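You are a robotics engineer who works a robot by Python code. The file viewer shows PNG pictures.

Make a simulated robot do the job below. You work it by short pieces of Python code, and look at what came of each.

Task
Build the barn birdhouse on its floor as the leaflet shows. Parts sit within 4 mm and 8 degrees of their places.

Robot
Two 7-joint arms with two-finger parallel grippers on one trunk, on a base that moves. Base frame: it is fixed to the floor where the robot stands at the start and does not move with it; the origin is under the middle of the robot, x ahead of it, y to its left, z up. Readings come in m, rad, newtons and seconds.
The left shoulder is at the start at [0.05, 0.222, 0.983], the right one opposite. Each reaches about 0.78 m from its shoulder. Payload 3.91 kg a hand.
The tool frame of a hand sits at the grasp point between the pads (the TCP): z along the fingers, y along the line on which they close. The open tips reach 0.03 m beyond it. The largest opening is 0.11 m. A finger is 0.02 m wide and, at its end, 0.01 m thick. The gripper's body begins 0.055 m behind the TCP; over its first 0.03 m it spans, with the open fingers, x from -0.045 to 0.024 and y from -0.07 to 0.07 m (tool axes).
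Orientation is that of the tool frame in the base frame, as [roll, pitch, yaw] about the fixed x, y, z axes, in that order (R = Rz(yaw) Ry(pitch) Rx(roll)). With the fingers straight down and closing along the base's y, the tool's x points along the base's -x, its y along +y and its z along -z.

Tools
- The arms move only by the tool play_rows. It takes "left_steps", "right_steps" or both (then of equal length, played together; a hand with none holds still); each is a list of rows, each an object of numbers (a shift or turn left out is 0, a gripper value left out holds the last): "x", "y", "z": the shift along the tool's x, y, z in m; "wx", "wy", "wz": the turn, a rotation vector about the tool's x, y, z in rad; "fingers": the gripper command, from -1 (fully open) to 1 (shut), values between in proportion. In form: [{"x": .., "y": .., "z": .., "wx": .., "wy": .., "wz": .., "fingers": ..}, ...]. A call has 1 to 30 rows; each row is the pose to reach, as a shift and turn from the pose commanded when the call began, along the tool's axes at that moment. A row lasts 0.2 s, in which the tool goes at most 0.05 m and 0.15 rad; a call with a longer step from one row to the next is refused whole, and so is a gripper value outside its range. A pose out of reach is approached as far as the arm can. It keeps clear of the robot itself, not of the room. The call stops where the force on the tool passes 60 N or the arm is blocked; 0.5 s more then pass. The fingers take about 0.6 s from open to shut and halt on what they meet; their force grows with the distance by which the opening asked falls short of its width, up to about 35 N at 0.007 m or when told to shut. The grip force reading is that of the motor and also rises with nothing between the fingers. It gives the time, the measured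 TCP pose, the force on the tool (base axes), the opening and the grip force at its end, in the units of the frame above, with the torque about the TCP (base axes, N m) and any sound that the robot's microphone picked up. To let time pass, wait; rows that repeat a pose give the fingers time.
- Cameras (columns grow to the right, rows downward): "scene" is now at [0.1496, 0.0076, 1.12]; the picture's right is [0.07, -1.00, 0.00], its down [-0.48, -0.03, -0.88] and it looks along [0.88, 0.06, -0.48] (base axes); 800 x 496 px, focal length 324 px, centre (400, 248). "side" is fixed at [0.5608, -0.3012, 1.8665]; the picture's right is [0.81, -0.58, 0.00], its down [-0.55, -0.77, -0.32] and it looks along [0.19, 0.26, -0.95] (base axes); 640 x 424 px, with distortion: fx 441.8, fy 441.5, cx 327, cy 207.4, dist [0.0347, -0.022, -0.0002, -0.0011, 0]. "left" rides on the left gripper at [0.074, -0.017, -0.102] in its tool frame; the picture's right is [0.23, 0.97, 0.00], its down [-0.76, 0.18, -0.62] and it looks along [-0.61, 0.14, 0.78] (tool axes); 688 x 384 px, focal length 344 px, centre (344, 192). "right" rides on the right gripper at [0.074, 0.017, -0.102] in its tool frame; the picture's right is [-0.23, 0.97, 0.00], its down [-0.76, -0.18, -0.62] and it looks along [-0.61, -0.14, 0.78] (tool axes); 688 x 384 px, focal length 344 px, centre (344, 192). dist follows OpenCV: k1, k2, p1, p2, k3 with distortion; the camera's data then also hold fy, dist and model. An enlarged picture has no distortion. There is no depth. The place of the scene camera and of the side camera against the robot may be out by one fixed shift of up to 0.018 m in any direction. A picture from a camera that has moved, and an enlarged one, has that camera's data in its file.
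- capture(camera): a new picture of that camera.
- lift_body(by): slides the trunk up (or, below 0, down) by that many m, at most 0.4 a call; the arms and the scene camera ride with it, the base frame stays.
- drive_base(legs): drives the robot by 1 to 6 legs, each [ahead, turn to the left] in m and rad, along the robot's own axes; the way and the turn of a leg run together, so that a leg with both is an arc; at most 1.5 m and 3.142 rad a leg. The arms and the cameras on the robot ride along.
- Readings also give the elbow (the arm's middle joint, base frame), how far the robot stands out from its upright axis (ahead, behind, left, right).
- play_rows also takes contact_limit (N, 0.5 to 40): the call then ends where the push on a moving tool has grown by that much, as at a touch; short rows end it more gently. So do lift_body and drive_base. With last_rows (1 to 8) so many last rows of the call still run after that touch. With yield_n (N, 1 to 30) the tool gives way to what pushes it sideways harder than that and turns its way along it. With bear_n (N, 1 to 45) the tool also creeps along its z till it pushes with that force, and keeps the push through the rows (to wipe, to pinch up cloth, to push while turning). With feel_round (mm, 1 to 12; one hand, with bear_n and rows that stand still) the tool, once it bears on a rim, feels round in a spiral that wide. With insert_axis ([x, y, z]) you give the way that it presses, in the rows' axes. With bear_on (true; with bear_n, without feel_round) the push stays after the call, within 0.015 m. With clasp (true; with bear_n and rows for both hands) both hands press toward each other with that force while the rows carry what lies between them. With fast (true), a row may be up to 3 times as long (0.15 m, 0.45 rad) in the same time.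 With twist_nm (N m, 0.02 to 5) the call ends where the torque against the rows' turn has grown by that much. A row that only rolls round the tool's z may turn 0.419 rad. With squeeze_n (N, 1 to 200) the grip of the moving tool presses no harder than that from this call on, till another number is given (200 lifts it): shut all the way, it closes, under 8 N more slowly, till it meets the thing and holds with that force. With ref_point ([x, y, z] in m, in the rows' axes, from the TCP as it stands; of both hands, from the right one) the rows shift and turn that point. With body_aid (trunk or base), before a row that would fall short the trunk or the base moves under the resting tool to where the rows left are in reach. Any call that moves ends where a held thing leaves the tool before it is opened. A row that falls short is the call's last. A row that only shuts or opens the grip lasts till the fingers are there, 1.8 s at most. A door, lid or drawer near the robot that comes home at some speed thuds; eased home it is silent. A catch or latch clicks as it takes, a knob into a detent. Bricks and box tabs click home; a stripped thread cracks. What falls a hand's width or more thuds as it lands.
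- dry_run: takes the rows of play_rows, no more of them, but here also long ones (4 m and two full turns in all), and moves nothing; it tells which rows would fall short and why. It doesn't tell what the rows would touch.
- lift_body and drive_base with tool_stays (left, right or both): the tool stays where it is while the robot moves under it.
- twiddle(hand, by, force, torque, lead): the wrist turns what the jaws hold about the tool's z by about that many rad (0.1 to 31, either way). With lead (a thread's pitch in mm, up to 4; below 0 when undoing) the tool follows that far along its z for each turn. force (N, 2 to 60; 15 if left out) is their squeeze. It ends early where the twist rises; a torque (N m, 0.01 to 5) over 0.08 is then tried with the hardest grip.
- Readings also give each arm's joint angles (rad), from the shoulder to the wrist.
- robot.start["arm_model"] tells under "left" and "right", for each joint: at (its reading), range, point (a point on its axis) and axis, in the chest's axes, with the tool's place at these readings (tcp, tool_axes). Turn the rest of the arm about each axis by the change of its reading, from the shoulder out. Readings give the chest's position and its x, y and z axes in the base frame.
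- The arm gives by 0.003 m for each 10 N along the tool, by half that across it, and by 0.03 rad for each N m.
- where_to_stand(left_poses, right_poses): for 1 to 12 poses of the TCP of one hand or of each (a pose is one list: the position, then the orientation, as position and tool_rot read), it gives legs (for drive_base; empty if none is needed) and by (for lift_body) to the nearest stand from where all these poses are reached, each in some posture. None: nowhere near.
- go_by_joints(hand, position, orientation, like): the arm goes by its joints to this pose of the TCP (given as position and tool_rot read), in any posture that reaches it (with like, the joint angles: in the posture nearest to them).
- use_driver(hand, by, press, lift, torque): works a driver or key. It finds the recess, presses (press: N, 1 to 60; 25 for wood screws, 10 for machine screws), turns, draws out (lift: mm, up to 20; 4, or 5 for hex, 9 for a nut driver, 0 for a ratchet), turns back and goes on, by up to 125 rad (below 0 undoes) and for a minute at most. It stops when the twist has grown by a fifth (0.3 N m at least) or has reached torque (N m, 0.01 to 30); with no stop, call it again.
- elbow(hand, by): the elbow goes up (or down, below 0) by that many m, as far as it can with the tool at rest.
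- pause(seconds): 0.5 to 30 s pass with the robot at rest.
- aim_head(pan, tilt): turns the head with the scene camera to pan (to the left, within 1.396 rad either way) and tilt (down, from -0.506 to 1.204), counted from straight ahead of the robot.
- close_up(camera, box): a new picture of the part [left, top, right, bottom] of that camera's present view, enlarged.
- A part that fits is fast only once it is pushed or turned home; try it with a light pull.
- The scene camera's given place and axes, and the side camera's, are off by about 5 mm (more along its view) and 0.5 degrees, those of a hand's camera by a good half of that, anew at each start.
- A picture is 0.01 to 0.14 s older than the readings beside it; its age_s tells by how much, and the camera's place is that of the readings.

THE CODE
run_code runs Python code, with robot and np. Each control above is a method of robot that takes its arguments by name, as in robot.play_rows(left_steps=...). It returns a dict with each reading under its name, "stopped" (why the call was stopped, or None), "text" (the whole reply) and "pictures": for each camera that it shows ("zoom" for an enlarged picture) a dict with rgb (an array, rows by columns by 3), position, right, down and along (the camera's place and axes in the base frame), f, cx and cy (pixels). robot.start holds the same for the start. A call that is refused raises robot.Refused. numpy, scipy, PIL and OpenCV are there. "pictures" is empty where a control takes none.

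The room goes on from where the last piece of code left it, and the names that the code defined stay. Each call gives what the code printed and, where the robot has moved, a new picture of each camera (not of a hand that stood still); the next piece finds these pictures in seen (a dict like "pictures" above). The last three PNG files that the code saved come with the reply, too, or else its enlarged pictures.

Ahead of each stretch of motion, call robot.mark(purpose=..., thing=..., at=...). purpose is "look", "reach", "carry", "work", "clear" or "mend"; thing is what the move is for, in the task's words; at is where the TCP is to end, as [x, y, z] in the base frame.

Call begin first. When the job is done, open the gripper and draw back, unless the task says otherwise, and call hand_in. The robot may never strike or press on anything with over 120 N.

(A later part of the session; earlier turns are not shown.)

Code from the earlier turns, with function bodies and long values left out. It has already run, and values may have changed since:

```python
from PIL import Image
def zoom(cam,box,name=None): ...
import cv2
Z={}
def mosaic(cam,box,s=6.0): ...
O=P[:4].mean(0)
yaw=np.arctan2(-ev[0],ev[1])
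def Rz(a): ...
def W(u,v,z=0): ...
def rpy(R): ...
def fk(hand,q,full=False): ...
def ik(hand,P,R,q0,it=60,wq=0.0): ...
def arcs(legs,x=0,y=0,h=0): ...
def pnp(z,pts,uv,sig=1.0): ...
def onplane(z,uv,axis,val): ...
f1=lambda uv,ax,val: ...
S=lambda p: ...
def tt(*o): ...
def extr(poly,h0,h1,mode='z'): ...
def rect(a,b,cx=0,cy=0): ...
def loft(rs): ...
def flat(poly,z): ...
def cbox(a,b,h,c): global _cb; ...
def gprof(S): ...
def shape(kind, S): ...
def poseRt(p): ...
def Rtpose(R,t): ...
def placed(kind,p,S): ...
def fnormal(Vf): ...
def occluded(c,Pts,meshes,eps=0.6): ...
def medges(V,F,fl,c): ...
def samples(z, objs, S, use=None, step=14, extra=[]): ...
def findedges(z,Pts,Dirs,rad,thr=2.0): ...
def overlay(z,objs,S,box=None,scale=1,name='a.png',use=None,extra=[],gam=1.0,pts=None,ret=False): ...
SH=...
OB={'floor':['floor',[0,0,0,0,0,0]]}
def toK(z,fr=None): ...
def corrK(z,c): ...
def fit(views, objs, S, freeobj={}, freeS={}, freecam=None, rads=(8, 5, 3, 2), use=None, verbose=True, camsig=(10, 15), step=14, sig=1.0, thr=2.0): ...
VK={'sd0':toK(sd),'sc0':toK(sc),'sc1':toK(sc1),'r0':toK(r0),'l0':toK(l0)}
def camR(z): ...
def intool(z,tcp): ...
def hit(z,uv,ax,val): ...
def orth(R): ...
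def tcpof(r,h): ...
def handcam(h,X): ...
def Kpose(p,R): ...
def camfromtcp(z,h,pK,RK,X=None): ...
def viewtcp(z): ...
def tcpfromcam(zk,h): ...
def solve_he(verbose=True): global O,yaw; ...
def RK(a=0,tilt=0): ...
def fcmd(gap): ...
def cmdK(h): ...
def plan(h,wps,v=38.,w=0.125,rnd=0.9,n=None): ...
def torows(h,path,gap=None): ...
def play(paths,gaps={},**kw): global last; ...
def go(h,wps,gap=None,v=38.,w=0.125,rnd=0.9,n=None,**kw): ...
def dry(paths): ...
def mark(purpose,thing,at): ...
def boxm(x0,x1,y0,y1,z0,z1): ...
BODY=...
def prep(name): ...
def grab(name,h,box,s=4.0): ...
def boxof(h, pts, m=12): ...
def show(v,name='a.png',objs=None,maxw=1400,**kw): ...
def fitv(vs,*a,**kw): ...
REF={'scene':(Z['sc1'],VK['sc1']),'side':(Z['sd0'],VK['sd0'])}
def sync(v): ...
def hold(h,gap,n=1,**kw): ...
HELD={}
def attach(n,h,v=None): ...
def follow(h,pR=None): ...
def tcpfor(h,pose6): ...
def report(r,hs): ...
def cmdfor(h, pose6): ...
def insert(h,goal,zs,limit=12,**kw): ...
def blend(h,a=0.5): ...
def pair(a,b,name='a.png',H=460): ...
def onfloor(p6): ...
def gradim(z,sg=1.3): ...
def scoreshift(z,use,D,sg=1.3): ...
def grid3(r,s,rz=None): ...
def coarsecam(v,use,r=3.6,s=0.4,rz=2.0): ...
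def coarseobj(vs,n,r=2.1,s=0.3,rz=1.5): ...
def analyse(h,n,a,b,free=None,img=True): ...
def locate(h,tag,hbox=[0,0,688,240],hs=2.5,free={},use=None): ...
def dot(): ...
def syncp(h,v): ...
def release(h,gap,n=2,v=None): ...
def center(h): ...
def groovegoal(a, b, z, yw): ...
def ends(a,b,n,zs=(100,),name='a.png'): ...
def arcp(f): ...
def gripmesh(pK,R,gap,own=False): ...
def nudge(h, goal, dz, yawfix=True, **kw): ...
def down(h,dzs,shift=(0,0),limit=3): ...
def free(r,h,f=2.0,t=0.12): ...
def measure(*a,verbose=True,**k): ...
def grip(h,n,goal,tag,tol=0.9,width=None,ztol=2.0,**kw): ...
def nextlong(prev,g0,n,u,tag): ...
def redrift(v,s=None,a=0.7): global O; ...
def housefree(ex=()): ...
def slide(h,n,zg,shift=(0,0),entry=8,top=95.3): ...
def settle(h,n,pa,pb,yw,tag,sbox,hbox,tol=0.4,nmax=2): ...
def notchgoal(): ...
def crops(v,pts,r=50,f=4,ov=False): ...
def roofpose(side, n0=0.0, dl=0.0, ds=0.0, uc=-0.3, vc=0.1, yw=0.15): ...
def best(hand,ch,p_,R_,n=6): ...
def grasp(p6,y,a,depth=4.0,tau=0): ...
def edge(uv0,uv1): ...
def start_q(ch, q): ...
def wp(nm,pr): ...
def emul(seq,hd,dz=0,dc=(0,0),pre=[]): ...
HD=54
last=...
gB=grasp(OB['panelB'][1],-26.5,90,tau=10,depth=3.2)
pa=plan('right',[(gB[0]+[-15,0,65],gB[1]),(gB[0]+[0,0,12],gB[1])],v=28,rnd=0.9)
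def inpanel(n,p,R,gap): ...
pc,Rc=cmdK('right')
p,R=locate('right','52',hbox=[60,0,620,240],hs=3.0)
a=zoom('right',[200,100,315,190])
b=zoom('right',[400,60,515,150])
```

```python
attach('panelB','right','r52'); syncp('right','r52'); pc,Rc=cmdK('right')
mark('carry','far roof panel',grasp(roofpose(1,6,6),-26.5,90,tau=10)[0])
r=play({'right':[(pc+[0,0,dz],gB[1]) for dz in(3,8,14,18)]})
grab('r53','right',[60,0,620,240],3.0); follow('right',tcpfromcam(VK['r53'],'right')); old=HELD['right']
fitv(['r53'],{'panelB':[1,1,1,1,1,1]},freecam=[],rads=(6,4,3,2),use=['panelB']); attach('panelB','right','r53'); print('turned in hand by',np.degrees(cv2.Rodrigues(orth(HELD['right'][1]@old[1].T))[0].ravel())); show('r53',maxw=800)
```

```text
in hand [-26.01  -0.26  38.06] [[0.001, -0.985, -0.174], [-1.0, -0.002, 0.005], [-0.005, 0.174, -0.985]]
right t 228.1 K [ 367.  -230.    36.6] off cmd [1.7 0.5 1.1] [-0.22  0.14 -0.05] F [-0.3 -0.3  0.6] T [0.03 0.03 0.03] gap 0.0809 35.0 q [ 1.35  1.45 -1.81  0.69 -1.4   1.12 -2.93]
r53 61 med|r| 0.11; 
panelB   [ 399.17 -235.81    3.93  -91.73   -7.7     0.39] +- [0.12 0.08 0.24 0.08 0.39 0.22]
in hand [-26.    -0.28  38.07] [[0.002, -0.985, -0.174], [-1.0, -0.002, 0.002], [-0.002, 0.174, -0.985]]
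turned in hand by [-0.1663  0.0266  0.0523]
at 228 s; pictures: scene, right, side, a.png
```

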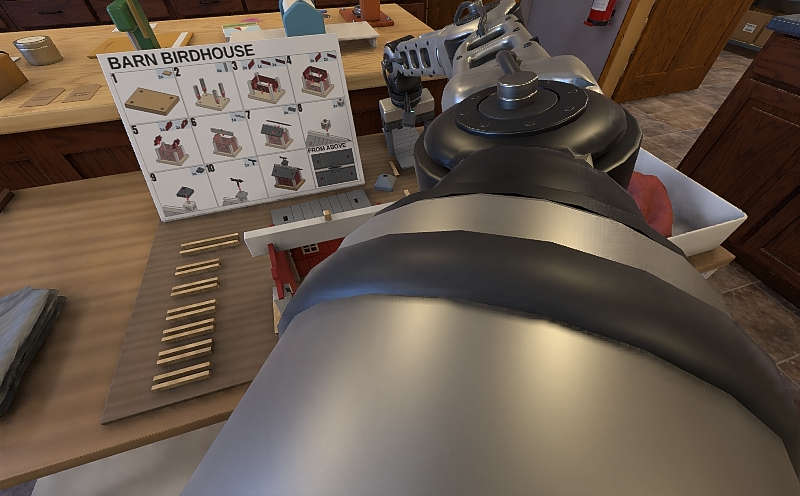

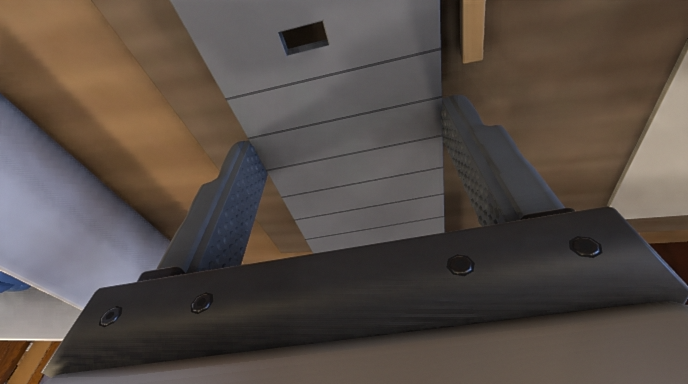

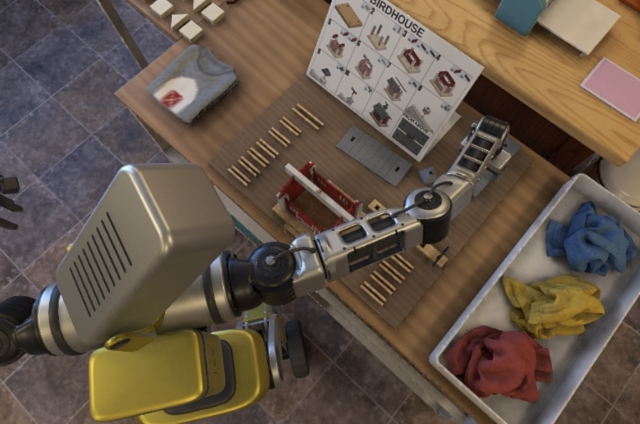

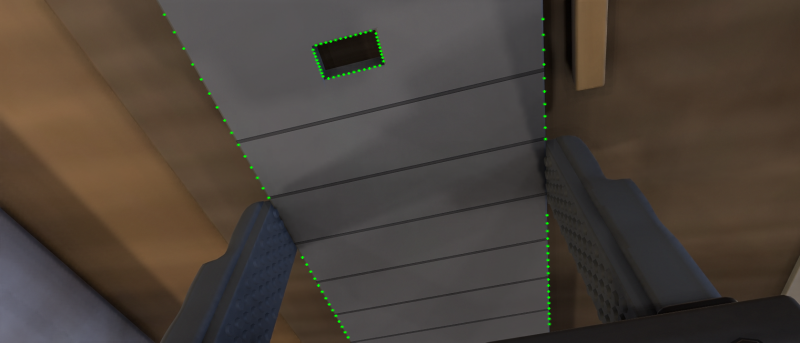

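```python
def clear2d(n0,dl,tipz=0.8,op=0):
    R,t=poseRt(roofpose(-1,n0,dl,uc=0,vc=0,yw=0))
    corner=(np.array([-6.07,0,153.2])-t)@R   # beam's top corner in the panel frame
    dx=corner[0]-(40.6+10+op); dz=tipz-corner[2]
    fo=t+R@[40.6+10+op,0,tipz]; side=-6.07-fo[0]
    tip=(np.array([-61.8,0,137.9-55.5*np.tan(np.radians(35))])-t)@R
    return 'corner dx %.1f dz %.1f, finger to beam side %.1f (z %.1f), eave gap %.1f'%(dx,dz,side,fo[2]-153.2,-tip[2])
for dl in(0,4,6,8):
    for n0 in(10,8,6,5): print(dl,n0,clear2d(n0,dl),'| open 2:',clear2d(n0,dl,op=2).split(', eave')[0])
def mindist(path,h,others):
    n,Rh,th=HELD[h]; pts=np.concatenate([m[0] for k_ in others for m in placed(OB[k_][0],OB[k_][1],SH)]); out=[]
    pts=np.r_[pts,[[6*a,v,153.2] for a in(-1,1) for v in range(-100,101,10)]]
    for p,R in path:
        L=(pts-(p+R@th))@(R@Rh); d=np.maximum(np.abs(L-[0,0,2.5])-[41,100,2.5],0); out.append(round(float(np.linalg.norm(d,axis=1).min()),0))
    return out
HOUSE=['beam','gableP','gableH','post1','post2','post3','post4']
pc,Rc=cmdK('right'); rp=lambda n0,dl=6,**k:tcpfor('right',roofpose(1,n0,dl,uc=-1.1,**k))
pa=plan('right',[(pc+[-50,0,75],Rz(-0.1)@Rc),tcpfor('right',[190,-110,165,-140,0,0]),rp(55),rp(19)],v=28,w=0.11,rnd=0.9); print(len(pa),mindist(pa,'right',HOUSE)); dry({'right':pa}); dry({'right':pa[2::3]+[rp(19),rp(4)]}); dot()
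```

```text
0 10 corner dx 1.1 dz -1.6, finger to beam side -0.0 (z -1.9), eave gap 10.0 | open 2: corner dx -0.9 dz -1.6, finger to beam side -1.7 (z -0.8)
0 8 corner dx 1.1 dz -3.6, finger to beam side -1.2 (z -3.6), eave gap 8.0 | open 2: corner dx -0.9 dz -3.6, finger to beam side -2.8 (z -2.4)
0 6 corner dx 1.1 dz -5.6, finger to beam side -2.3 (z -5.2), eave gap 6.0 | open 2: corner dx -0.9 dz -5.6, finger to beam side -4.0 (z -4.1)
0 5 corner dx 1.1 dz -6.6, finger to beam side -2.9 (z -6.0), eave gap 5.0 | open 2: corner dx -0.9 dz -6.6, finger to beam side -4.5 (z -4.9)
4 10 corner dx 1.1 dz 1.7, finger to beam side 1.9 (z 0.6), eave gap 7.9 | open 2: corner dx -0.9 dz 1.7, finger to beam side 0.4 (z 1.8)
4 8 corner dx 1.3 dz -0.3, finger to beam side 0.8 (z -1.0), eave gap 5.9 | open 2: corner dx -0.7 dz -0.3, finger to beam side -0.8 (z 0.2)
4 6 corner dx 1.4 dz -2.3, finger to beam side -0.3 (z -2.7), eave gap 3.9 | open 2: corner dx -0.6 dz -2.3, finger to beam side -1.9 (z -1.4)
4 5 corner dx 1.5 dz -3.3, finger to beam side -0.9 (z -3.5), eave gap 2.9 | open 2: corner dx -0.5 dz -3.3, finger to beam side -2.5 (z -2.2)
6 10 corner dx 1.1 dz 3.3, finger to beam side 3.0 (z 1.8), eave gap 6.8 | open 2: corner dx -0.9 dz 3.3, finger to beam side 1.5 (z 3.1)
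6 8 corner dx 1.3 dz 1.3, finger to beam side 1.9 (z 0.2), eave gap 4.9 | open 2: corner dx -0.7 dz 1.3, finger to beam side 0.3 (z 1.5)
6 6 corner dx 1.5 dz -0.6, finger to beam side 0.7 (z -1.5), eave gap 2.9 | open 2: corner dx -0.5 dz -0.6, finger to beam side -0.8 (z -0.2)
6 5 corner dx 1.6 dz -1.6, finger to beam side 0.1 (z -2.3), eave gap 1.9 | open 2: corner dx -0.4 dz -1.6, finger to beam side -1.4 (z -1.0)
8 10 corner dx 1.0 dz 5.0, finger to beam side 4.1 (z 3.0), eave gap 5.8 | open 2: corner dx -1.0 dz 5.0, finger to beam side 2.6 (z 4.3)
8 8 corner dx 1.2 dz 3.0, finger to beam side 3.0 (z 1.3), eave gap 3.8 | open 2: corner dx -0.8 dz 3.0, finger to beam side 1.5 (z 2.7)
8 6 corner dx 1.5 dz 1.0, finger to beam side 1.8 (z -0.3), eave gap 1.8 | open 2: corner dx -0.5 dz 1.0, finger to beam side 0.3 (z 1.1)
8 5 corner dx 1.7 dz 0.0, finger to beam side 1.2 (z -1.1), eave gap 0.8 | open 2: corner dx -0.3 dz 0.0, finger to beam side -0.2 (z 0.2)
23 [257.0, 245.0, 233.0, 215.0, 194.0, 173.0, 152.0, 130.0, 106.0, 86.0, 71.0, 65.0, 67.0, 70.0, 68.0, 63.0, 58.0, 55.0, 52.0, 49.0, 41.0, 18.0, 8.0]
every row is in reach
every row is in reach
at 228 s; pictures: scene, side, a.png
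```

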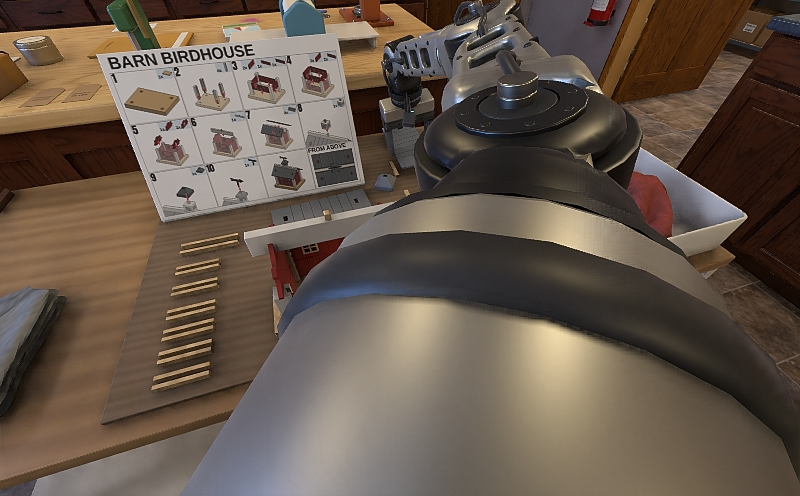

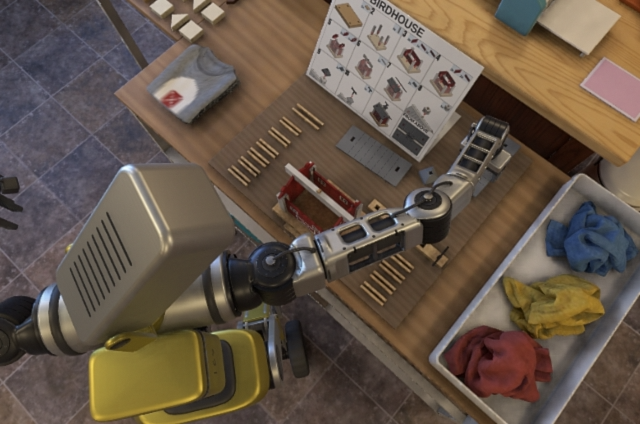

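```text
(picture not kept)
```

```python
pa=plan('right',[(pc+[-50,0,75],Rz(-0.1)@Rc),tcpfor('right',[190,-110,165,-140,0,0]),rp(55,7),rp(18,7)],v=28,w=0.11,rnd=0.9)
r=play({'right':pa})
def pegs(side):
    t=np.radians(35); out=[]
    for k_ in('gableP','gableH'):
        R,o=poseRt(OB[k_][1]); y=SH['gnw']/2+SH['gpeg']*np.cos(t); z=SH['gtop']-SH['gpeg']*np.sin(t)
        c=[o+R@[0,s_*y,z] for s_ in(-1,1)]; out.append(max(c,key=lambda a:side*a[0]))
    return np.array(out)
def holes(n,side):
    # holes' middles (underside) against the pegs, in slope axes: down the slope, along v, over the slope
    R,o=poseRt(OB[n][1]); H=sorted([o+R@[SH['rho'],y,0] for y in(-75,75)],key=lambda a:-a[1]); t=np.radians(35)
    A=np.array([[side*np.cos(t),0,-np.sin(t)],[0,1,0],[side*np.sin(t),0,np.cos(t)]]); E=(np.array(H)-pegs(side))@A.T
    print('holes (left,right) s,v,n:',np.round(E,2).tolist(),'steep',round(float(np.degrees(np.arccos(R[2,2]))),2)); return E,A
def measure2(h,n,tag,other='side',obox=[270,150,385,255],hbox=[60,0,640,240],hs=3.5,free=None,img=True):
    a,b=h[0]+tag,other[1]+'x'+tag; grab(a,h,hbox,hs); grab(b,other,obox,6.0)
    if other=='side':
        P_=np.array([last[hh+'_elbow'] for hh in[h]])
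    follow(h,tcpfromcam(VK[a],h)); st=[k_ for k_ in OB if k_!=n]
    d1=coarsecam(a,st); prep(a); follow(h,tcpfromcam(VK[a],h))
    if other=='scene': coarsecam(b,st,1.5,0.3,0)
    fc=[a] if other=='side' else [a,b]
    fitv([a,b],freecam=fc,rads=(5,4,3),camsig=(1,1.5),use=st,verbose=False); follow(h,tcpfromcam(VK[a],h)); prep(a)
    fo={n:[0.7,0.7,0.7,0.4,0.4,0.4]}; fo.update(free or {})
    fitv([a,b],fo,freecam=fc,rads=(5,4,3,2),camsig=(1,1.5),verbose=False)
    print('coarse',d1,'tcp seen',np.round(tcpfromcam(VK[a],h)[0],2),'read',np.round(Kpose(*viewtcp(Z[a]))[0],2),n,np.round(OB[n][1],2)); attach(n,h,a)
    if img: pair(a,b,H=520)
GF={'gableP':[0.5,0.4,0.1,0.3,0.3,0.1],'gableH':[0.5,0.4,0.1,0.3,0.3,0.1],'beam':[0.5,0.4,0.1,0.2,0.1,0.3]}
measure2('right','panelB','54',free=GF); E,A=holes('panelB',1)
```

```text
right t 234.6 K [ 72.5  32.5 151.2] off cmd [ 0.3 -0.  -0.9] [-0.32  0.06  0.04] F [-0.4 -0.2 -0.3] T [ 0.02 -0.    0.02] gap 0.0809 35.1 q [-0.68  2.14  0.16  1.6  -0.56  1.59 -0.72]
coarse [-0.4  1.2 -0.8] tcp seen [ 72.25  33.74 150.77] read [ 73.05  32.54 151.52] panelB [  50.16    1.22  126.66 -179.91   -0.44   42.07]
in hand [-26.07  -0.39  38.04] [[0.003, -0.985, -0.174], [-1.0, -0.003, 0.003], [-0.003, 0.174, -0.985]]
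holes (left,right) s,v,n: [[1.2, 1.1, 17.09], [0.26, 1.38, 17.71]] steep 42.07
at 235 s; pictures: scene, right, side, a.png
```

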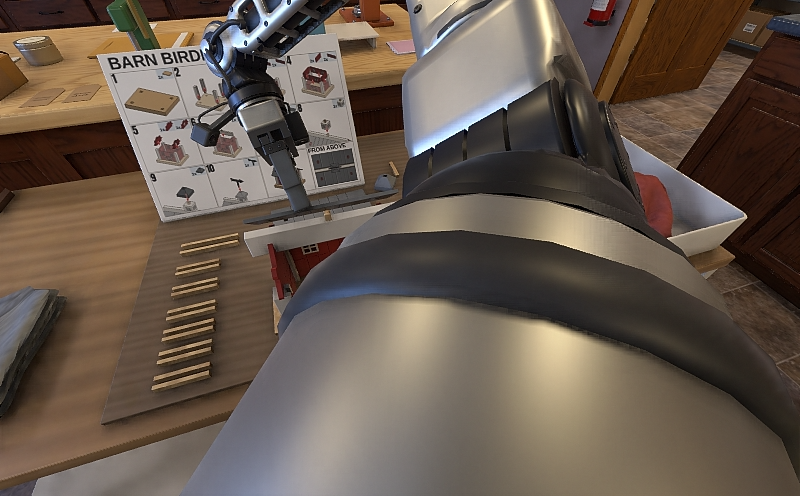

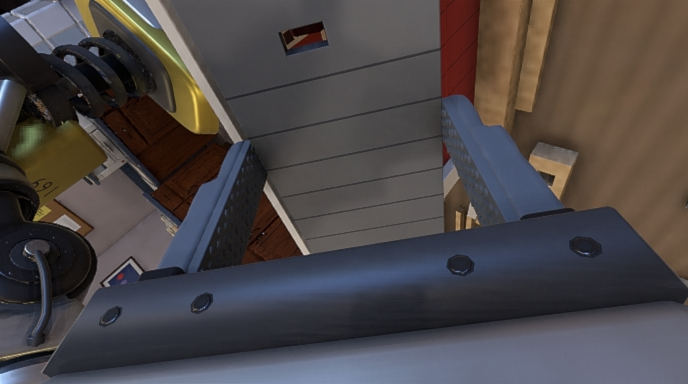

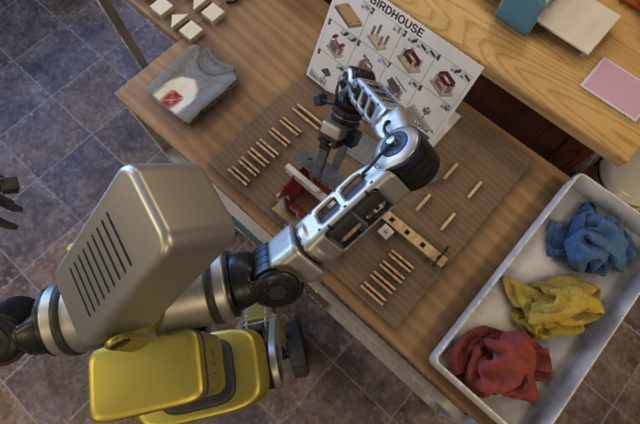

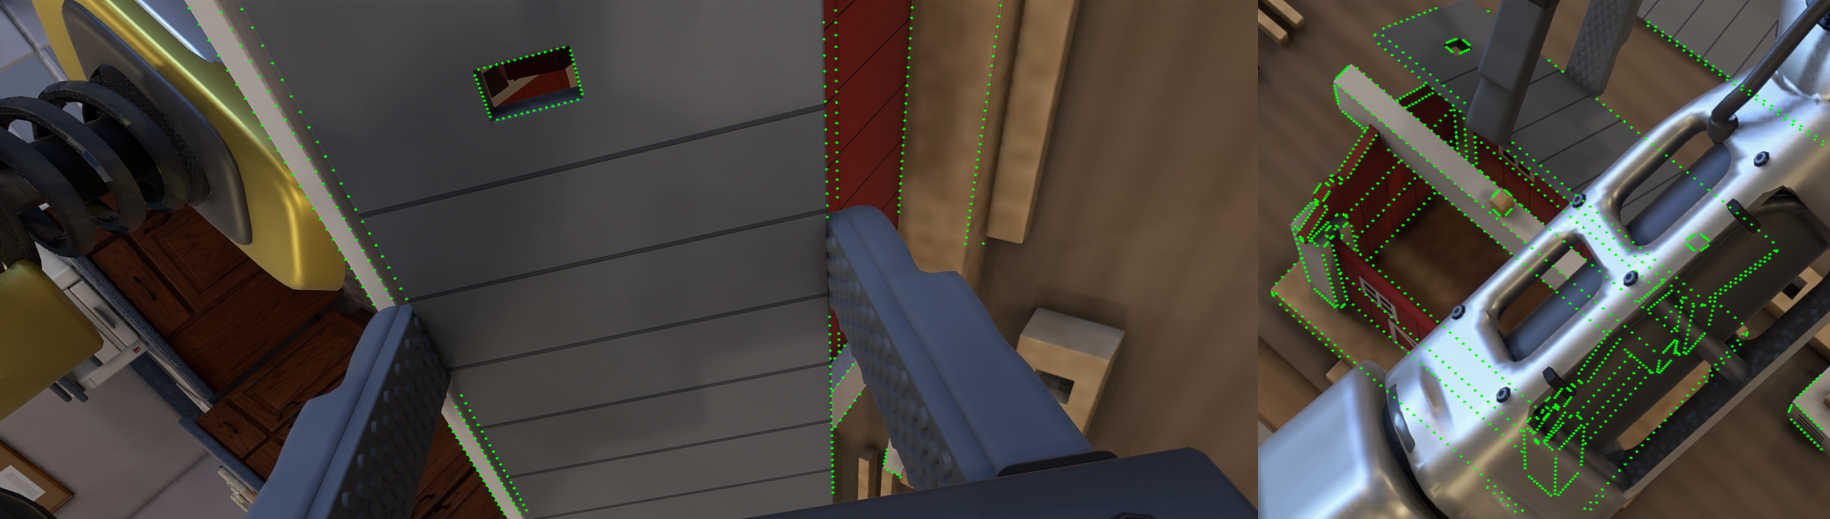

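```python
OB['beam'][1]=np.array([-1.4,0.2,121.5,0.1,0.0,0.3]); OB['gableP'][1]=np.array([-1.3,75.2,83.5,89.7,-0.2,0.]); OB['gableH'][1]=np.array([-0.8,-75.1,83.4,90.1,0,0.])
def capsule(a,b,r):
    d=(b-a)/np.linalg.norm(b-a); x=np.cross(d,[0.3,0.2,1]); x/=np.linalg.norm(x); y=np.cross(d,x); an=np.arange(10)*np.pi/5
    V,F=extr(np.c_[np.cos(an),np.sin(an)]*r,-0.7*r,np.linalg.norm(b-a)+0.7*r); return (a+V@np.array([x,y,d]),F,2)
def armmesh(h):
    c=np.array(last['chest position']); Rc=np.array(last['chest axes']).T; pts=fk(h,last[h+'_joint angles'],True)[2]; K=[(c+Rc@p_-O)@Rz(yaw)*1000 for p_ in pts]
    return [capsule(K[0],K[1],58),capsule(K[1],K[3],58),capsule(K[3],K[5],58)]
_prep=prep
def prep(name):
    _prep(name)
    if Z[name]['cam'] not in BODY: VK[name]['extra']=VK[name]['extra']+armmesh('right')+armmesh('left')
prep('ix54')
def newscene(name,box):
    z=mosaic('scene',box,6.0); Z[name]=z; a,b=REF['scene']; ak=toK(a); zk=toK(z)
    dR=camR(ak).T@camR(b); dt=(b['position']-ak['position'])@camR(ak); R=camR(zk)
    zk['position']=zk['position']+R@dt; zk['right'],zk['down'],zk['along']=(R@dR).T; VK[name]=zk; prep(name); print('mount corr',dt)
newscene('cx54',[225,150,430,335]); VK['cx54']['extra']=VK['cx54']['extra'][:-6]
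VK['cx54']['mask']=[[((u-400)*6+VK['cx54']['cx'],(v-248)*6+VK['cx54']['cy']) for u,v in[(272,350),(276,318),(300,272),(340,235),(378,208),(400,192),(402,100),(800,100),(800,496),(200,496)]]]
st=[k_ for k_ in OB if k_!='panelB']
print(coarsecam('cx54',st,14,1.0,0)); print(coarsecam('cx54',st,2.0,0.4,2))
fitv(['cx54'],rads=(10,7,5,3,2),use=st); show('cx54',maxw=1200)
```

```text
mount corr [ 3.827   9.0299 -8.005 ]
[-1. -0. -0.]
[0.4 0.  0. ]
cx54 331 med|r| 0.33;
at 235 s; pictures: a.png
```

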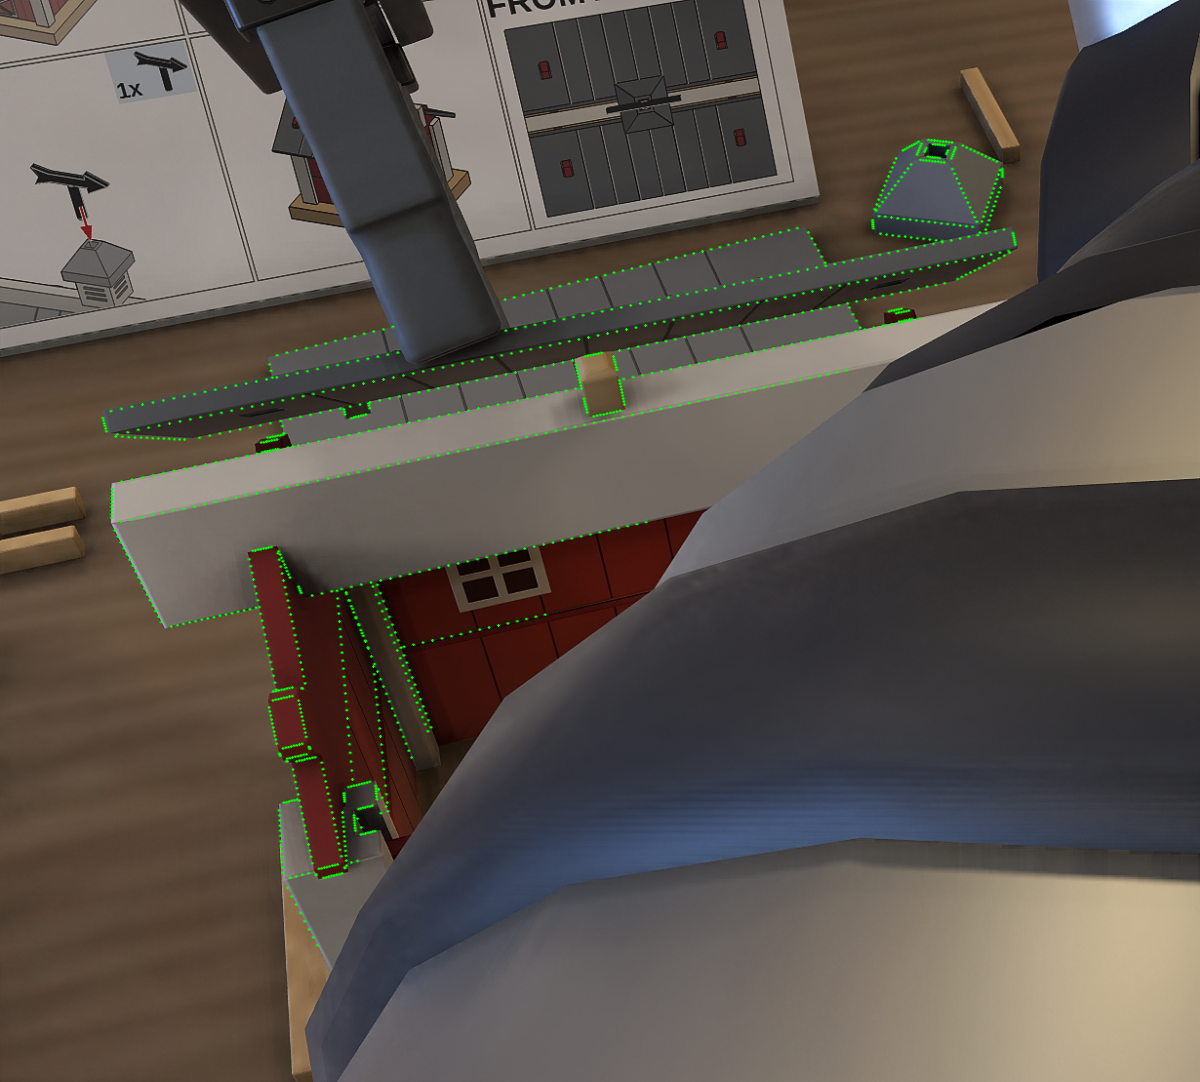

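```python
REF['scene']=(Z['cx54'],VK['cx54']); SMASK=VK['cx54']['mask']
GF={'gableP':[0.4,0.3,0.1,0.2,0.2,0.1],'gableH':[0.3,0.2,0.1,0.1,0.1,0.1],'beam':[0.4,0.3,0.1,0.15,0.1,0.3]}
fitv(['r54','ix54','cx54'],dict(GF,panelB=[0.7,0.7,0.7,0.4,0.4,0.4]),freecam=['r54','cx54'],rads=(5,4,3,2),camsig=(1,1.5))
attach('panelB','right','r54'); E,A=holes('panelB',1); print(pegs(1)); dot()
```

```text
r54 155 med|r| 0.19; ix54 219 med|r| 0.58; cx54 425 med|r| 0.33; 
gableP   [-1.75 75.16 83.49 89.79 -0.21 -0.02] +- [0.17 0.13 0.1  0.12 0.15 0.09]
gableH   [ -0.92 -75.1   83.38  90.1   -0.     0.  ] +- [0.25 0.2  0.1  0.1  0.1  0.1 ]
beam     [ -1.91   0.21 121.54   0.21  -0.     0.  ] +- [0.15 0.12 0.08 0.09 0.06 0.2 ]
panelB   [  50.15    0.97  126.76 -179.9    -0.41   42.2 ] +- [0.12 0.18 0.11 0.08 0.07 0.09]
in hand [-26.04  -0.36  37.95] [[0.002, -0.985, -0.174], [-1.0, -0.003, 0.005], [-0.005, 0.174, -0.985]]
holes (left,right) s,v,n: [[1.05, 0.83, 17.14], [0.3, 1.01, 17.74]] steep 42.21
[[ 35.8282  75.1394 115.9565]
 [ 36.6722 -75.0345 115.8302]]
at 235 s; pictures: a.png
```

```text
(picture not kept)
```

```python
def roofgoal(side,n0,dl,ds=-0.2):
    P_=pegs(side); d=P_[0]-P_[1]; yw=np.degrees(np.arctan2(d[1],d[0]))-90; m=P_.mean(0)
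    p6=roofpose(side,n0,dl,ds,uc=0,vc=0,yw=yw); R,o=poseRt(roofpose(side,0,dl,0,uc=0,vc=0,yw=yw)); p6[:3]+=m-(o+R@[SH['rho'],0,0]); return p6
def measure3(n,tag,side,sbox,smask=None):
    h='right'; a,b,c='r'+tag,'d'+tag,'s'+tag
    grab(a,h,[60,0,640,240],3.5); grab(b,'side',[270,150,385,255],6.0); grab(c,'scene',sbox,6.0)
    if smask is not None: VK[c]['extra']=VK[c]['extra'][:-6]; VK[c]['mask']=[[((u-400)*6+VK[c]['cx'],(v-248)*6+VK[c]['cy']) for u,v in smask]]
    st=[k_ for k_ in OB if k_!=n]; follow(h,tcpfromcam(VK[a],h))
    coarsecam(c,st,2.1,0.3,0); fitv([c],rads=(5,4,3),camsig=(1,1.5),use=st,verbose=False)
    d=coarseobj([b,c],n,3.0,0.3,3.0); VK[a]['position']=VK[a]['position']+d; prep(a)
    fitv([a,b,c],dict(GF,**{n:[0.7,0.7,0.7,0.4,0.4,0.4]}),freecam=[a,c],rads=(6,5,4,3,2),camsig=(1,1.5),verbose=False)
    print('coarse',d,'tcp seen',np.round(tcpfromcam(VK[a],h)[0],2),'read',np.round(Kpose(*viewtcp(Z[a]))[0],2)); attach(n,h,a); return holes(n,side)
SM=[(272,350),(276,318),(300,272),(340,235),(378,208),(400,192),(402,100),(800,100),(800,496),(200,496)]
r=play({'right':[cmdfor('right',roofgoal(1,15,7.2)),cmdfor('right',roofgoal(1,13,7.2))]})
E,A=measure3('panelB','55',1,[230,165,420,310],SM); pair('r55','s55')
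```

```text
right t 235.2 K [ 70.3  32.3 149.6] off cmd [1.4 0.7 0.5] [-0.56 -0.04 -0.05] F [-0.4  0.3 -0.8] T [-0.01 -0.01  0.02] gap 0.0809 35.2 q [-0.68  2.14  0.15  1.61 -0.56  1.58 -0.72]
coarse [-0.9  1.2 -0.3] tcp seen [ 70.12  32.91 148.81] read [ 70.77  31.94 149.35]
in hand [-26.04  -0.37  37.97] [[0.002, -0.985, -0.174], [-1.0, -0.003, 0.004], [-0.004, 0.174, -0.985]]
holes (left,right) s,v,n: [[0.64, 0.3, 14.35], [-0.15, 0.49, 14.95]] steep 42.14
at 235 s; pictures: scene, side, a.png
```

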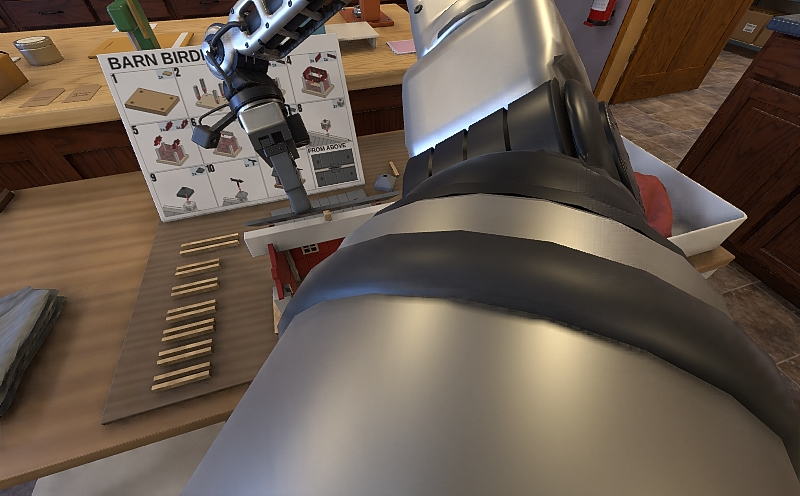

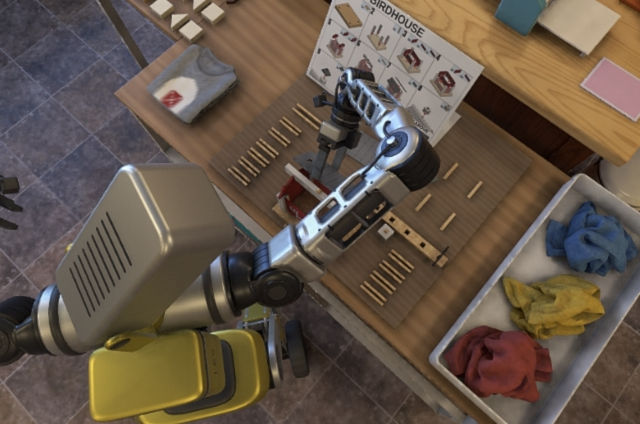

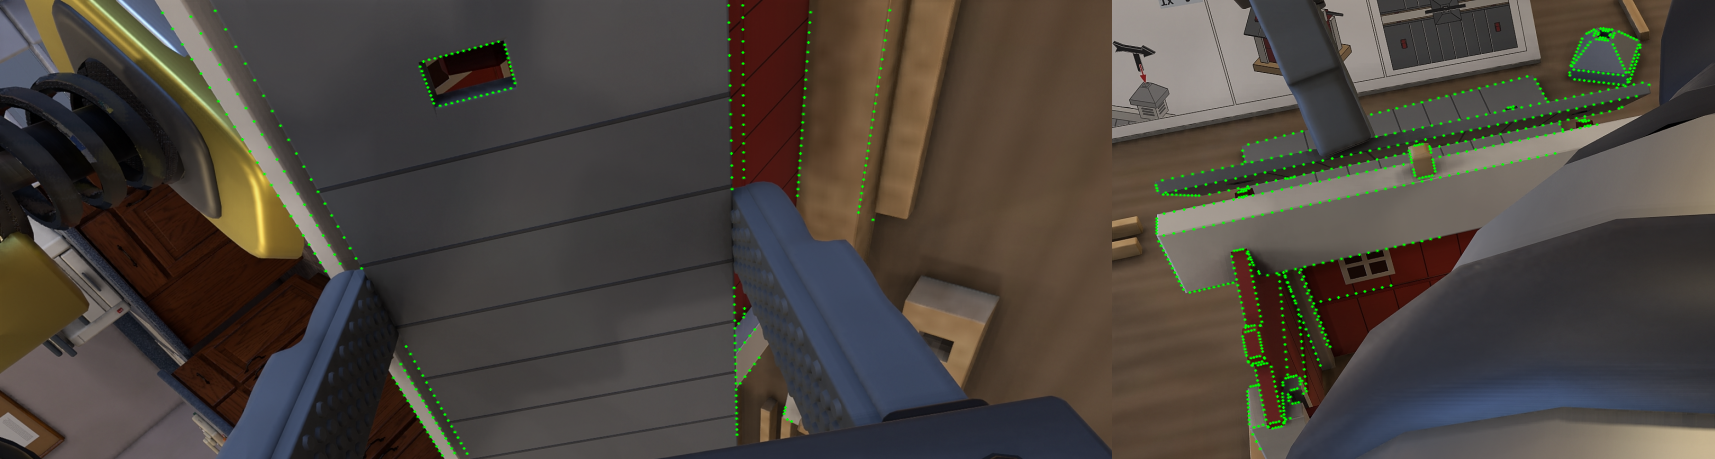

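```python
pc,Rc=cmdK('right'); n_now=E[:,2].mean()
r=play({'right':[(pc+np.array([-0.45,-0.3,n_-n_now])@A,Rc) for n_ in(13,11.5,10,8.5,7.5,6.6)]},contact_limit=2.0)
E,A=measure3('panelB','56',1,[230,165,420,310],SM)
a=zoom('right',[250,0,365,75]); Image.fromarray(np.concatenate([a['rgb'],cv2.resize(Z['s56']['rgb'][180:420,60:560],(800,384))],1)).save('a.png')
```

```text
right t 236.7 K [ 65.8  31.6 141.9] off cmd [ 1.8  0.4 -0.8] [-0.57  0.07 -0.12] F [-0.6 -0.4 -0.2] T [0.03 0.03 0.03] gap 0.0809 34.7 q [-0.68  2.13  0.15  1.63 -0.57  1.56 -0.71]
coarse [-1.2 -0.   0.6] tcp seen [ 65.06  31.93 141.57] read [ 66.17  32.15 140.93]
in hand [-26.02  -0.35  37.93] [[0.002, -0.985, -0.174], [-1.0, -0.003, 0.003], [-0.004, 0.174, -0.985]]
holes (left,right) s,v,n: [[0.51, -0.4, 5.52], [-0.15, -0.46, 6.13]] steep 42.16
at 237 s; pictures: scene, right, side, a.png
```

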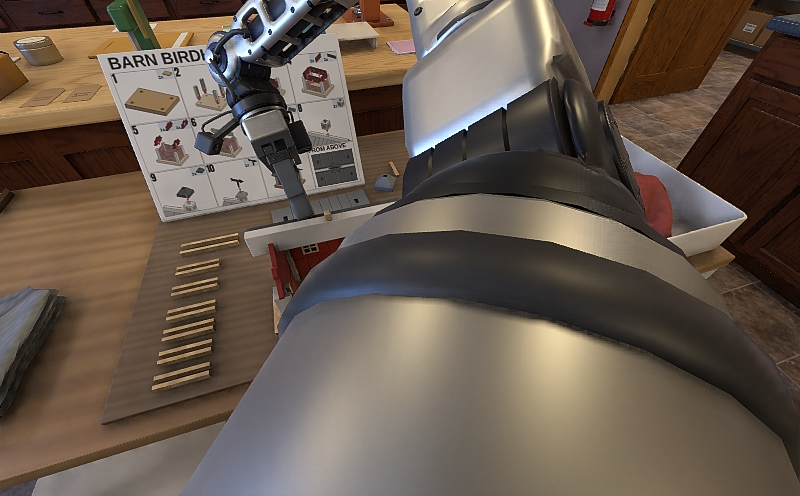

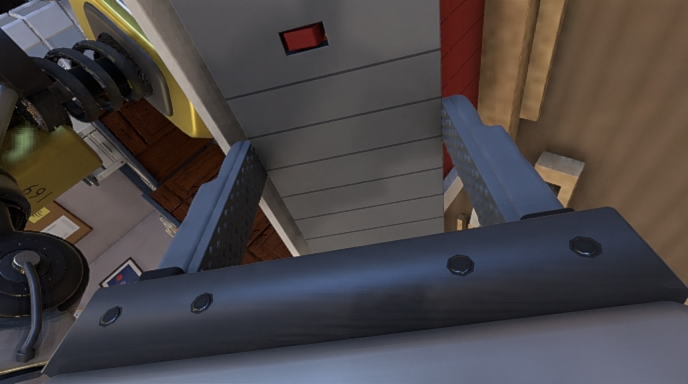

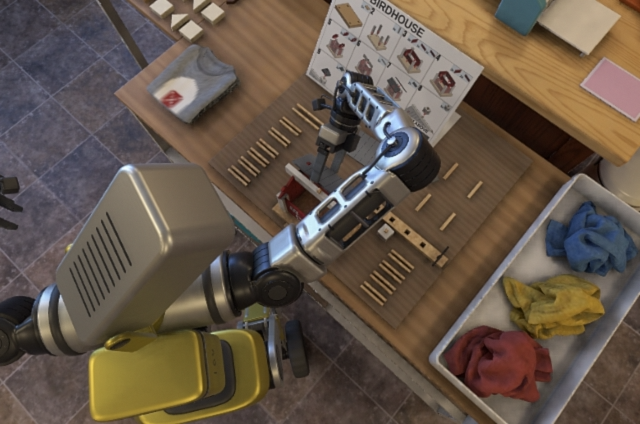

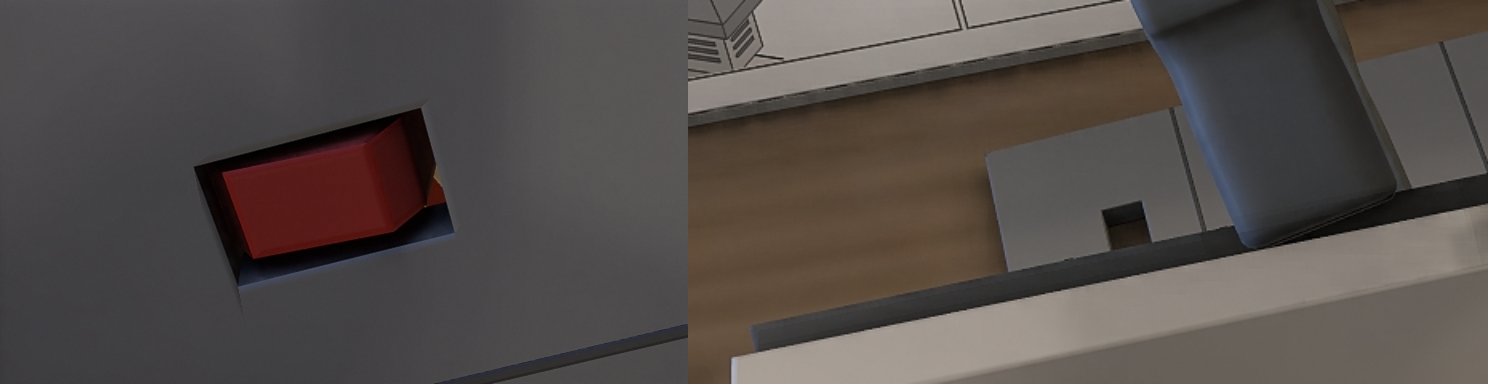

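```python
syncp('right','r56'); pc,Rc=cmdK('right'); o=np.array([0.7,0,0.6])@A
mark('clear','back roof panel',pc-45*Rc[:,2])
r=play({'right':[(pc+o*0.5,Rc),(pc+o,Rc),(pc+o,Rc),(pc+o-6*Rc[:,2],Rc),(pc+o-22*Rc[:,2],Rc),(pc+o-42*Rc[:,2],Rc)]},{'right':85.5}); HELD.pop('right')
OB['panelB'][1]=roofgoal(1,0.1,0,0.4)
grab('r57','right',[60,0,640,240],3.5); grab('d57','side',[270,150,385,255],6.0); pair('r57','d57')
```

```text
right t 238.5 K [ 94.8  39.2 174.9] off cmd [ 1.3 -0.4  2.5] [ 0.46  0.01 -0.05] F [ 0.2 -0.6 -1.2] T [-0.   -0.01  0.01] gap 0.0859 0.1 q [-0.69  2.17  0.19  1.48 -0.53  1.68 -0.76]
at 239 s; pictures: scene, right, side, a.png
```

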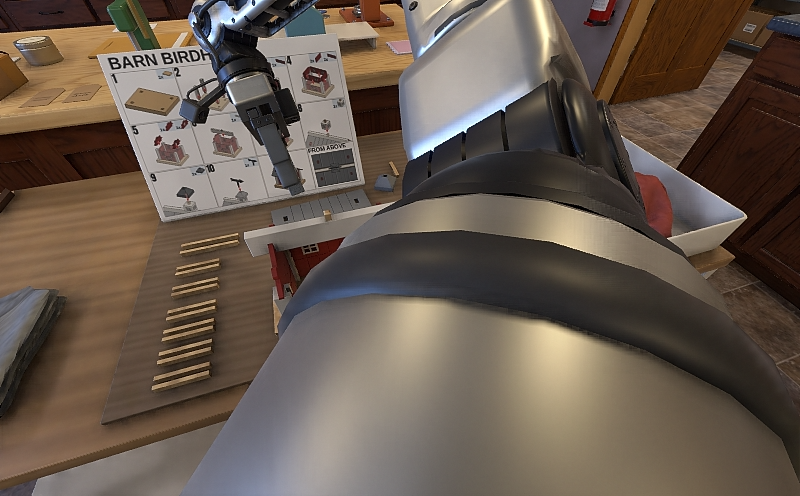

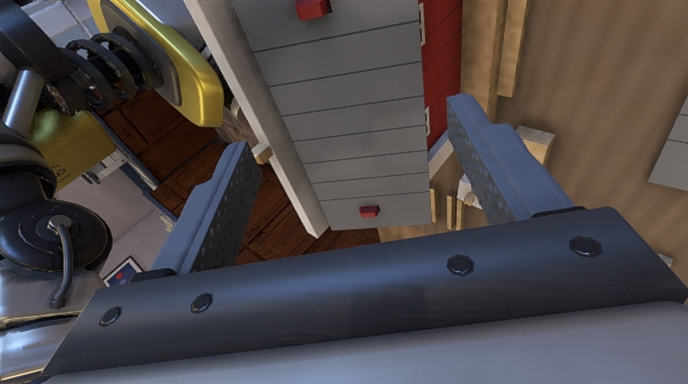

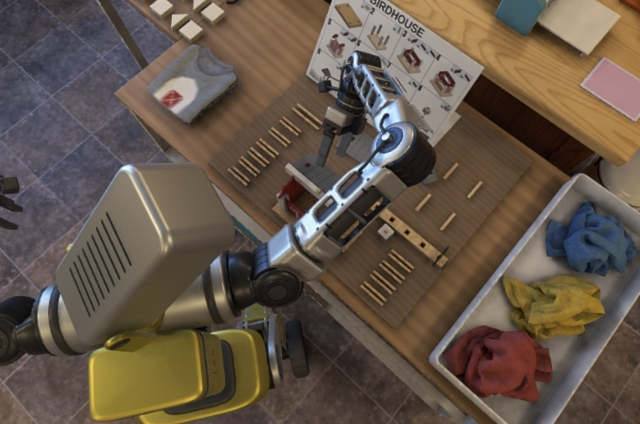

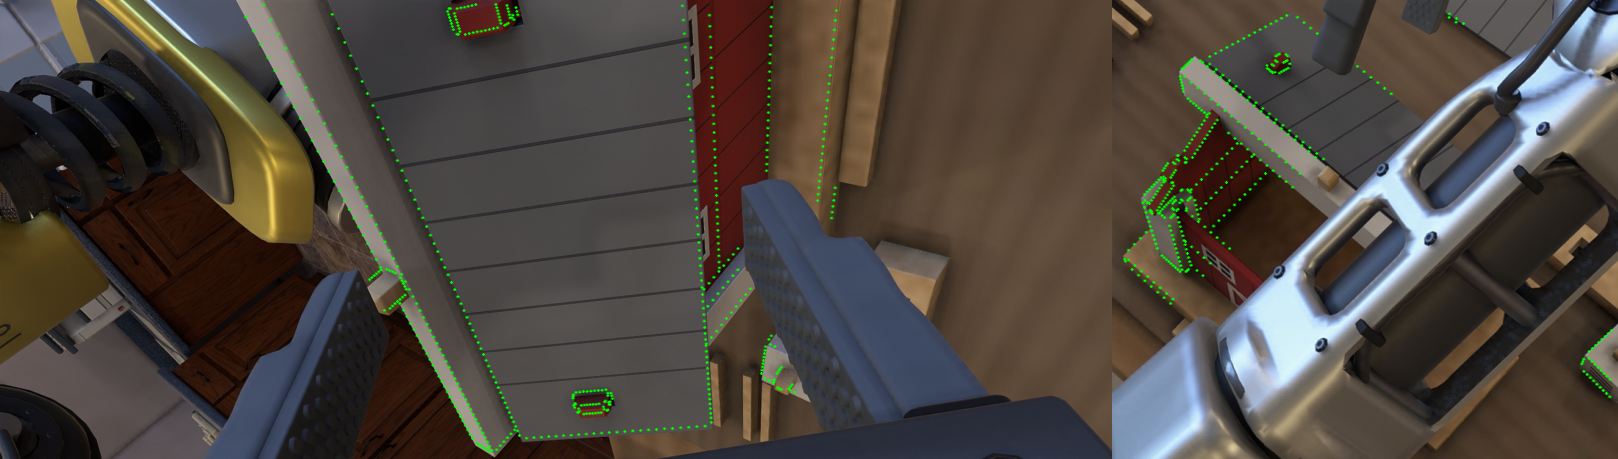

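```python
coarsecam('r57',None); prep('r57'); fitv(['r57','d57'],dict(GF,panelB=[1,1,1,0.5,0.5,1]),freecam=['r57'],rads=(6,5,4,3,2),camsig=(1,1.5),verbose=False); holes('panelB',1); syncp('right','r57')
cen=np.r_[((np.array(last['robot x, y, heading'][:2])-O[:2])@Rz(yaw)[:2,:2])*1000,0]; print(cen)
for d in(30,):
  gA=grasp(OB['panelA'][1],d,-90,depth=2.9)
  s1=[(gA[0]+[-10,0,130],gA[1]),gA,(gA[0]+[0,0,60],gA[1]),(gA[0]+[-40,-60,200],gA[1])]
  for h2,dc,up in((0,(0,0),0),(0,(-50,0),0),(0,(0,0),100),(15,(0,0),100),(15,(0,0),0)):
    s2=[(np.array([-20,-250,260.]),RK(-110)),grasp(roofpose(-1,70,0),d,-90),grasp(roofpose(-1,35,7),d,-90),grasp(roofpose(-1,4,7),d,-90)]
    print(d,h2,dc,up,end=' '); dry({'right':s1+emul(s2,h2-HD,up,dc)})
dot()
```

```text
holes (left,right) s,v,n: [[0.64, -0.17, -0.08], [0.5, -0.05, 0.05]] steep 35.12
[-416.6046   -1.714     0.    ]
30 0 (0, 0) 0 right hand would fall short: row 6, 7, 8 (row 6: joint 1, 2 at its end (1 is at the shoulder); short by 0.122 m and 0.279 rad; the last pose is in reach with the trunk moved by -0.05 m; with body_aid the robot looks for a place from which the rows are in reach)
30 0 (-50, 0) 0 right hand would fall short: row 6, 7, 8 (row 6: joint 1, 2 at its end (1 is at the shoulder); short by 0.125 m and 0.279 rad; another posture of the arm reaches the last pose; with body_aid the robot looks for a place from which the rows are in reach)
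30 0 (0, 0) 100 right hand would fall short: row 6, 7, 8 (row 6: joint 1, 2 at its end (1 is at the shoulder); short by 0.144 m and 0.332 rad; another posture of the arm reaches the last pose; with body_aid the robot looks for a place from which the rows are in reach)
30 15 (0, 0) 100 right hand would fall short: row 6, 7, 8 (row 6: joint 1, 2, 4 at its end (1 is at the shoulder); short by 0.089 m and 0.209 rad; another posture of the arm reaches the last pose; with body_aid the robot looks for a place from which the rows are in reach)
30 15 (0, 0) 0 right hand would fall short: row 6, 7, 8 (row 6: joint 1, 2 at its end (1 is at the shoulder); short by 0.063 m and 0.157 rad; another posture of the arm reaches the last pose; with body_aid the robot looks for a place from which the rows are in reach)
at 239 s; pictures: scene, side, a.png
```

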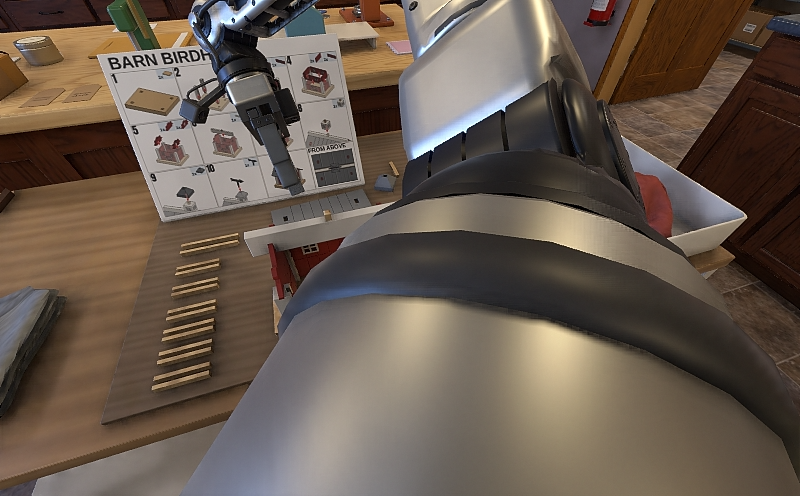

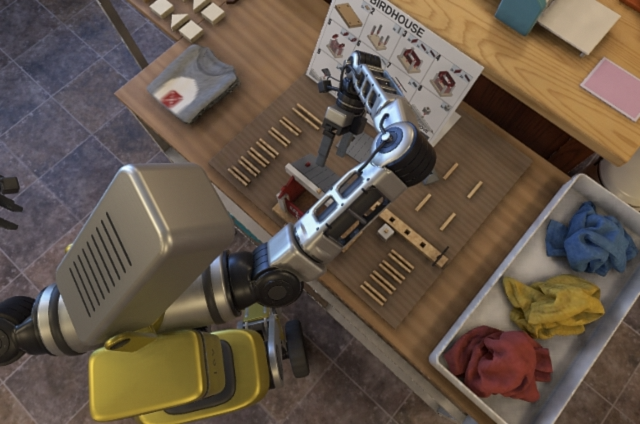

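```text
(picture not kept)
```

```python
qn=np.array(last['right_joint angles']); ch=(np.array(last['chest position']),np.array(last['chest axes']).T)
def Kfk(q):
    P_,R_,pts,_=fk('right',q,True); f=lambda a:(ch[0]+ch[1]@a-O)@Rz(yaw)*1000
    return f(P_),Rz(yaw).T@ch[1]@R_,np.array([f(a) for a in pts])
def clearance(q):
    P_,R_,pts=Kfk(q); V=np.concatenate([m[0] for m in gripmesh(P_,R_,90)])
    house=np.linalg.norm(np.maximum(np.abs(V-[0,0,70])-[80,100,95],0),axis=1).min()
    lf=V[(V[:,2]<260)&(V[:,1]>-115)]; leaf=((289+0.577*(lf[:,2]+15)-lf[:,0])*0.866).min() if len(lf) else 999
    return P_,house,leaf,V[:,2].min(),pts[3]
for tp in([215,20,190],[200,-60,220],[190,-150,230]):
  for like in([1.9,1.3,-2.3,1.5,-1.4,1.25,-0.4],[1.3,1.4,-1.7,1.5,-1.5,1.5,-0.5],[2.3,1.1,-2.56,1.5,-1.2,1.1,-0.4]):
    q,e=ik('right',ch[1].T@(W(*tp)-ch[0]),ch[1].T@Rz(yaw)@RK(-85),like)
    cs=[clearance(qn+(q-qn)*f) for f in np.linspace(0,1,21)]
    print(tp,np.round(q,2),'e %.3f'%e,'house %.0f leaf %.0f low %.0f'%(min(c[1] for c in cs[1:]),min(c[2] for c in cs),min(c[3] for c in cs)),'mid',np.round(cs[10][0]),'elbow',np.round(cs[-1][4]))
```

```text
[215, 20, 190] [ 2.27  1.42 -2.16  1.57 -1.48  1.67 -0.6 ] e 0.000 house 9 leaf 102 low 75 mid [155. -95. 147.] elbow [  57. -220.  349.]
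[215, 20, 190] [ 1.64  1.45 -1.45  1.57 -1.56  1.76 -0.59] e 0.000 house 19 leaf 101 low 105 mid [164. -86. 171.] elbow [  60. -218.  326.]
[215, 20, 190] [ 2.59  1.37 -2.57  1.57 -1.4   1.59 -0.61] e 0.000 house 1 leaf 102 low 53 mid [145. -86. 126.] elbow [  54. -220.  371.]
[200, -60, 220] [ 2.4   1.67 -2.02  1.68 -1.61  1.95 -0.7 ] e 0.000 house 21 leaf 129 low 112 mid [ 152. -135.  205.] elbow [  30. -268.  304.]
[200, -60, 220] [ 1.67  1.66 -1.36  1.68 -1.55  1.88 -0.7 ] e 0.000 house 24 leaf 130 low 112 mid [ 158. -102.  215.] elbow [  26. -273.  322.]
[200, -60, 220] [ 2.79  1.71 -2.36  1.68 -1.66  2.01 -0.7 ] e 0.000 house 18 leaf 129 low 112 mid [ 147. -153.  199.] elbow [  33. -262.  290.]
[190, -150, 230] [ 1.89  1.87 -1.45  1.7  -1.61  2.   -0.9 ] e 0.000 house 28 leaf 171 low 112 mid [ 158. -138.  254.] elbow [ -14. -315.  300.]
[190, -150, 230] [ 1.64  1.89 -1.28  1.7  -1.54  1.92 -0.9 ] e 0.000 house 26 leaf 171 low 112 mid [ 160. -121.  252.] elbow [ -20. -321.  320.]
[190, -150, 230] [ 1.9   1.87 -1.45  1.7  -1.61  2.01 -0.9 ] e 0.000 house 28 leaf 171 low 112 mid [ 158. -138.  254.] elbow [ -14. -315.  299.]
at 239 s; pictures: none, as the robot has not moved
```

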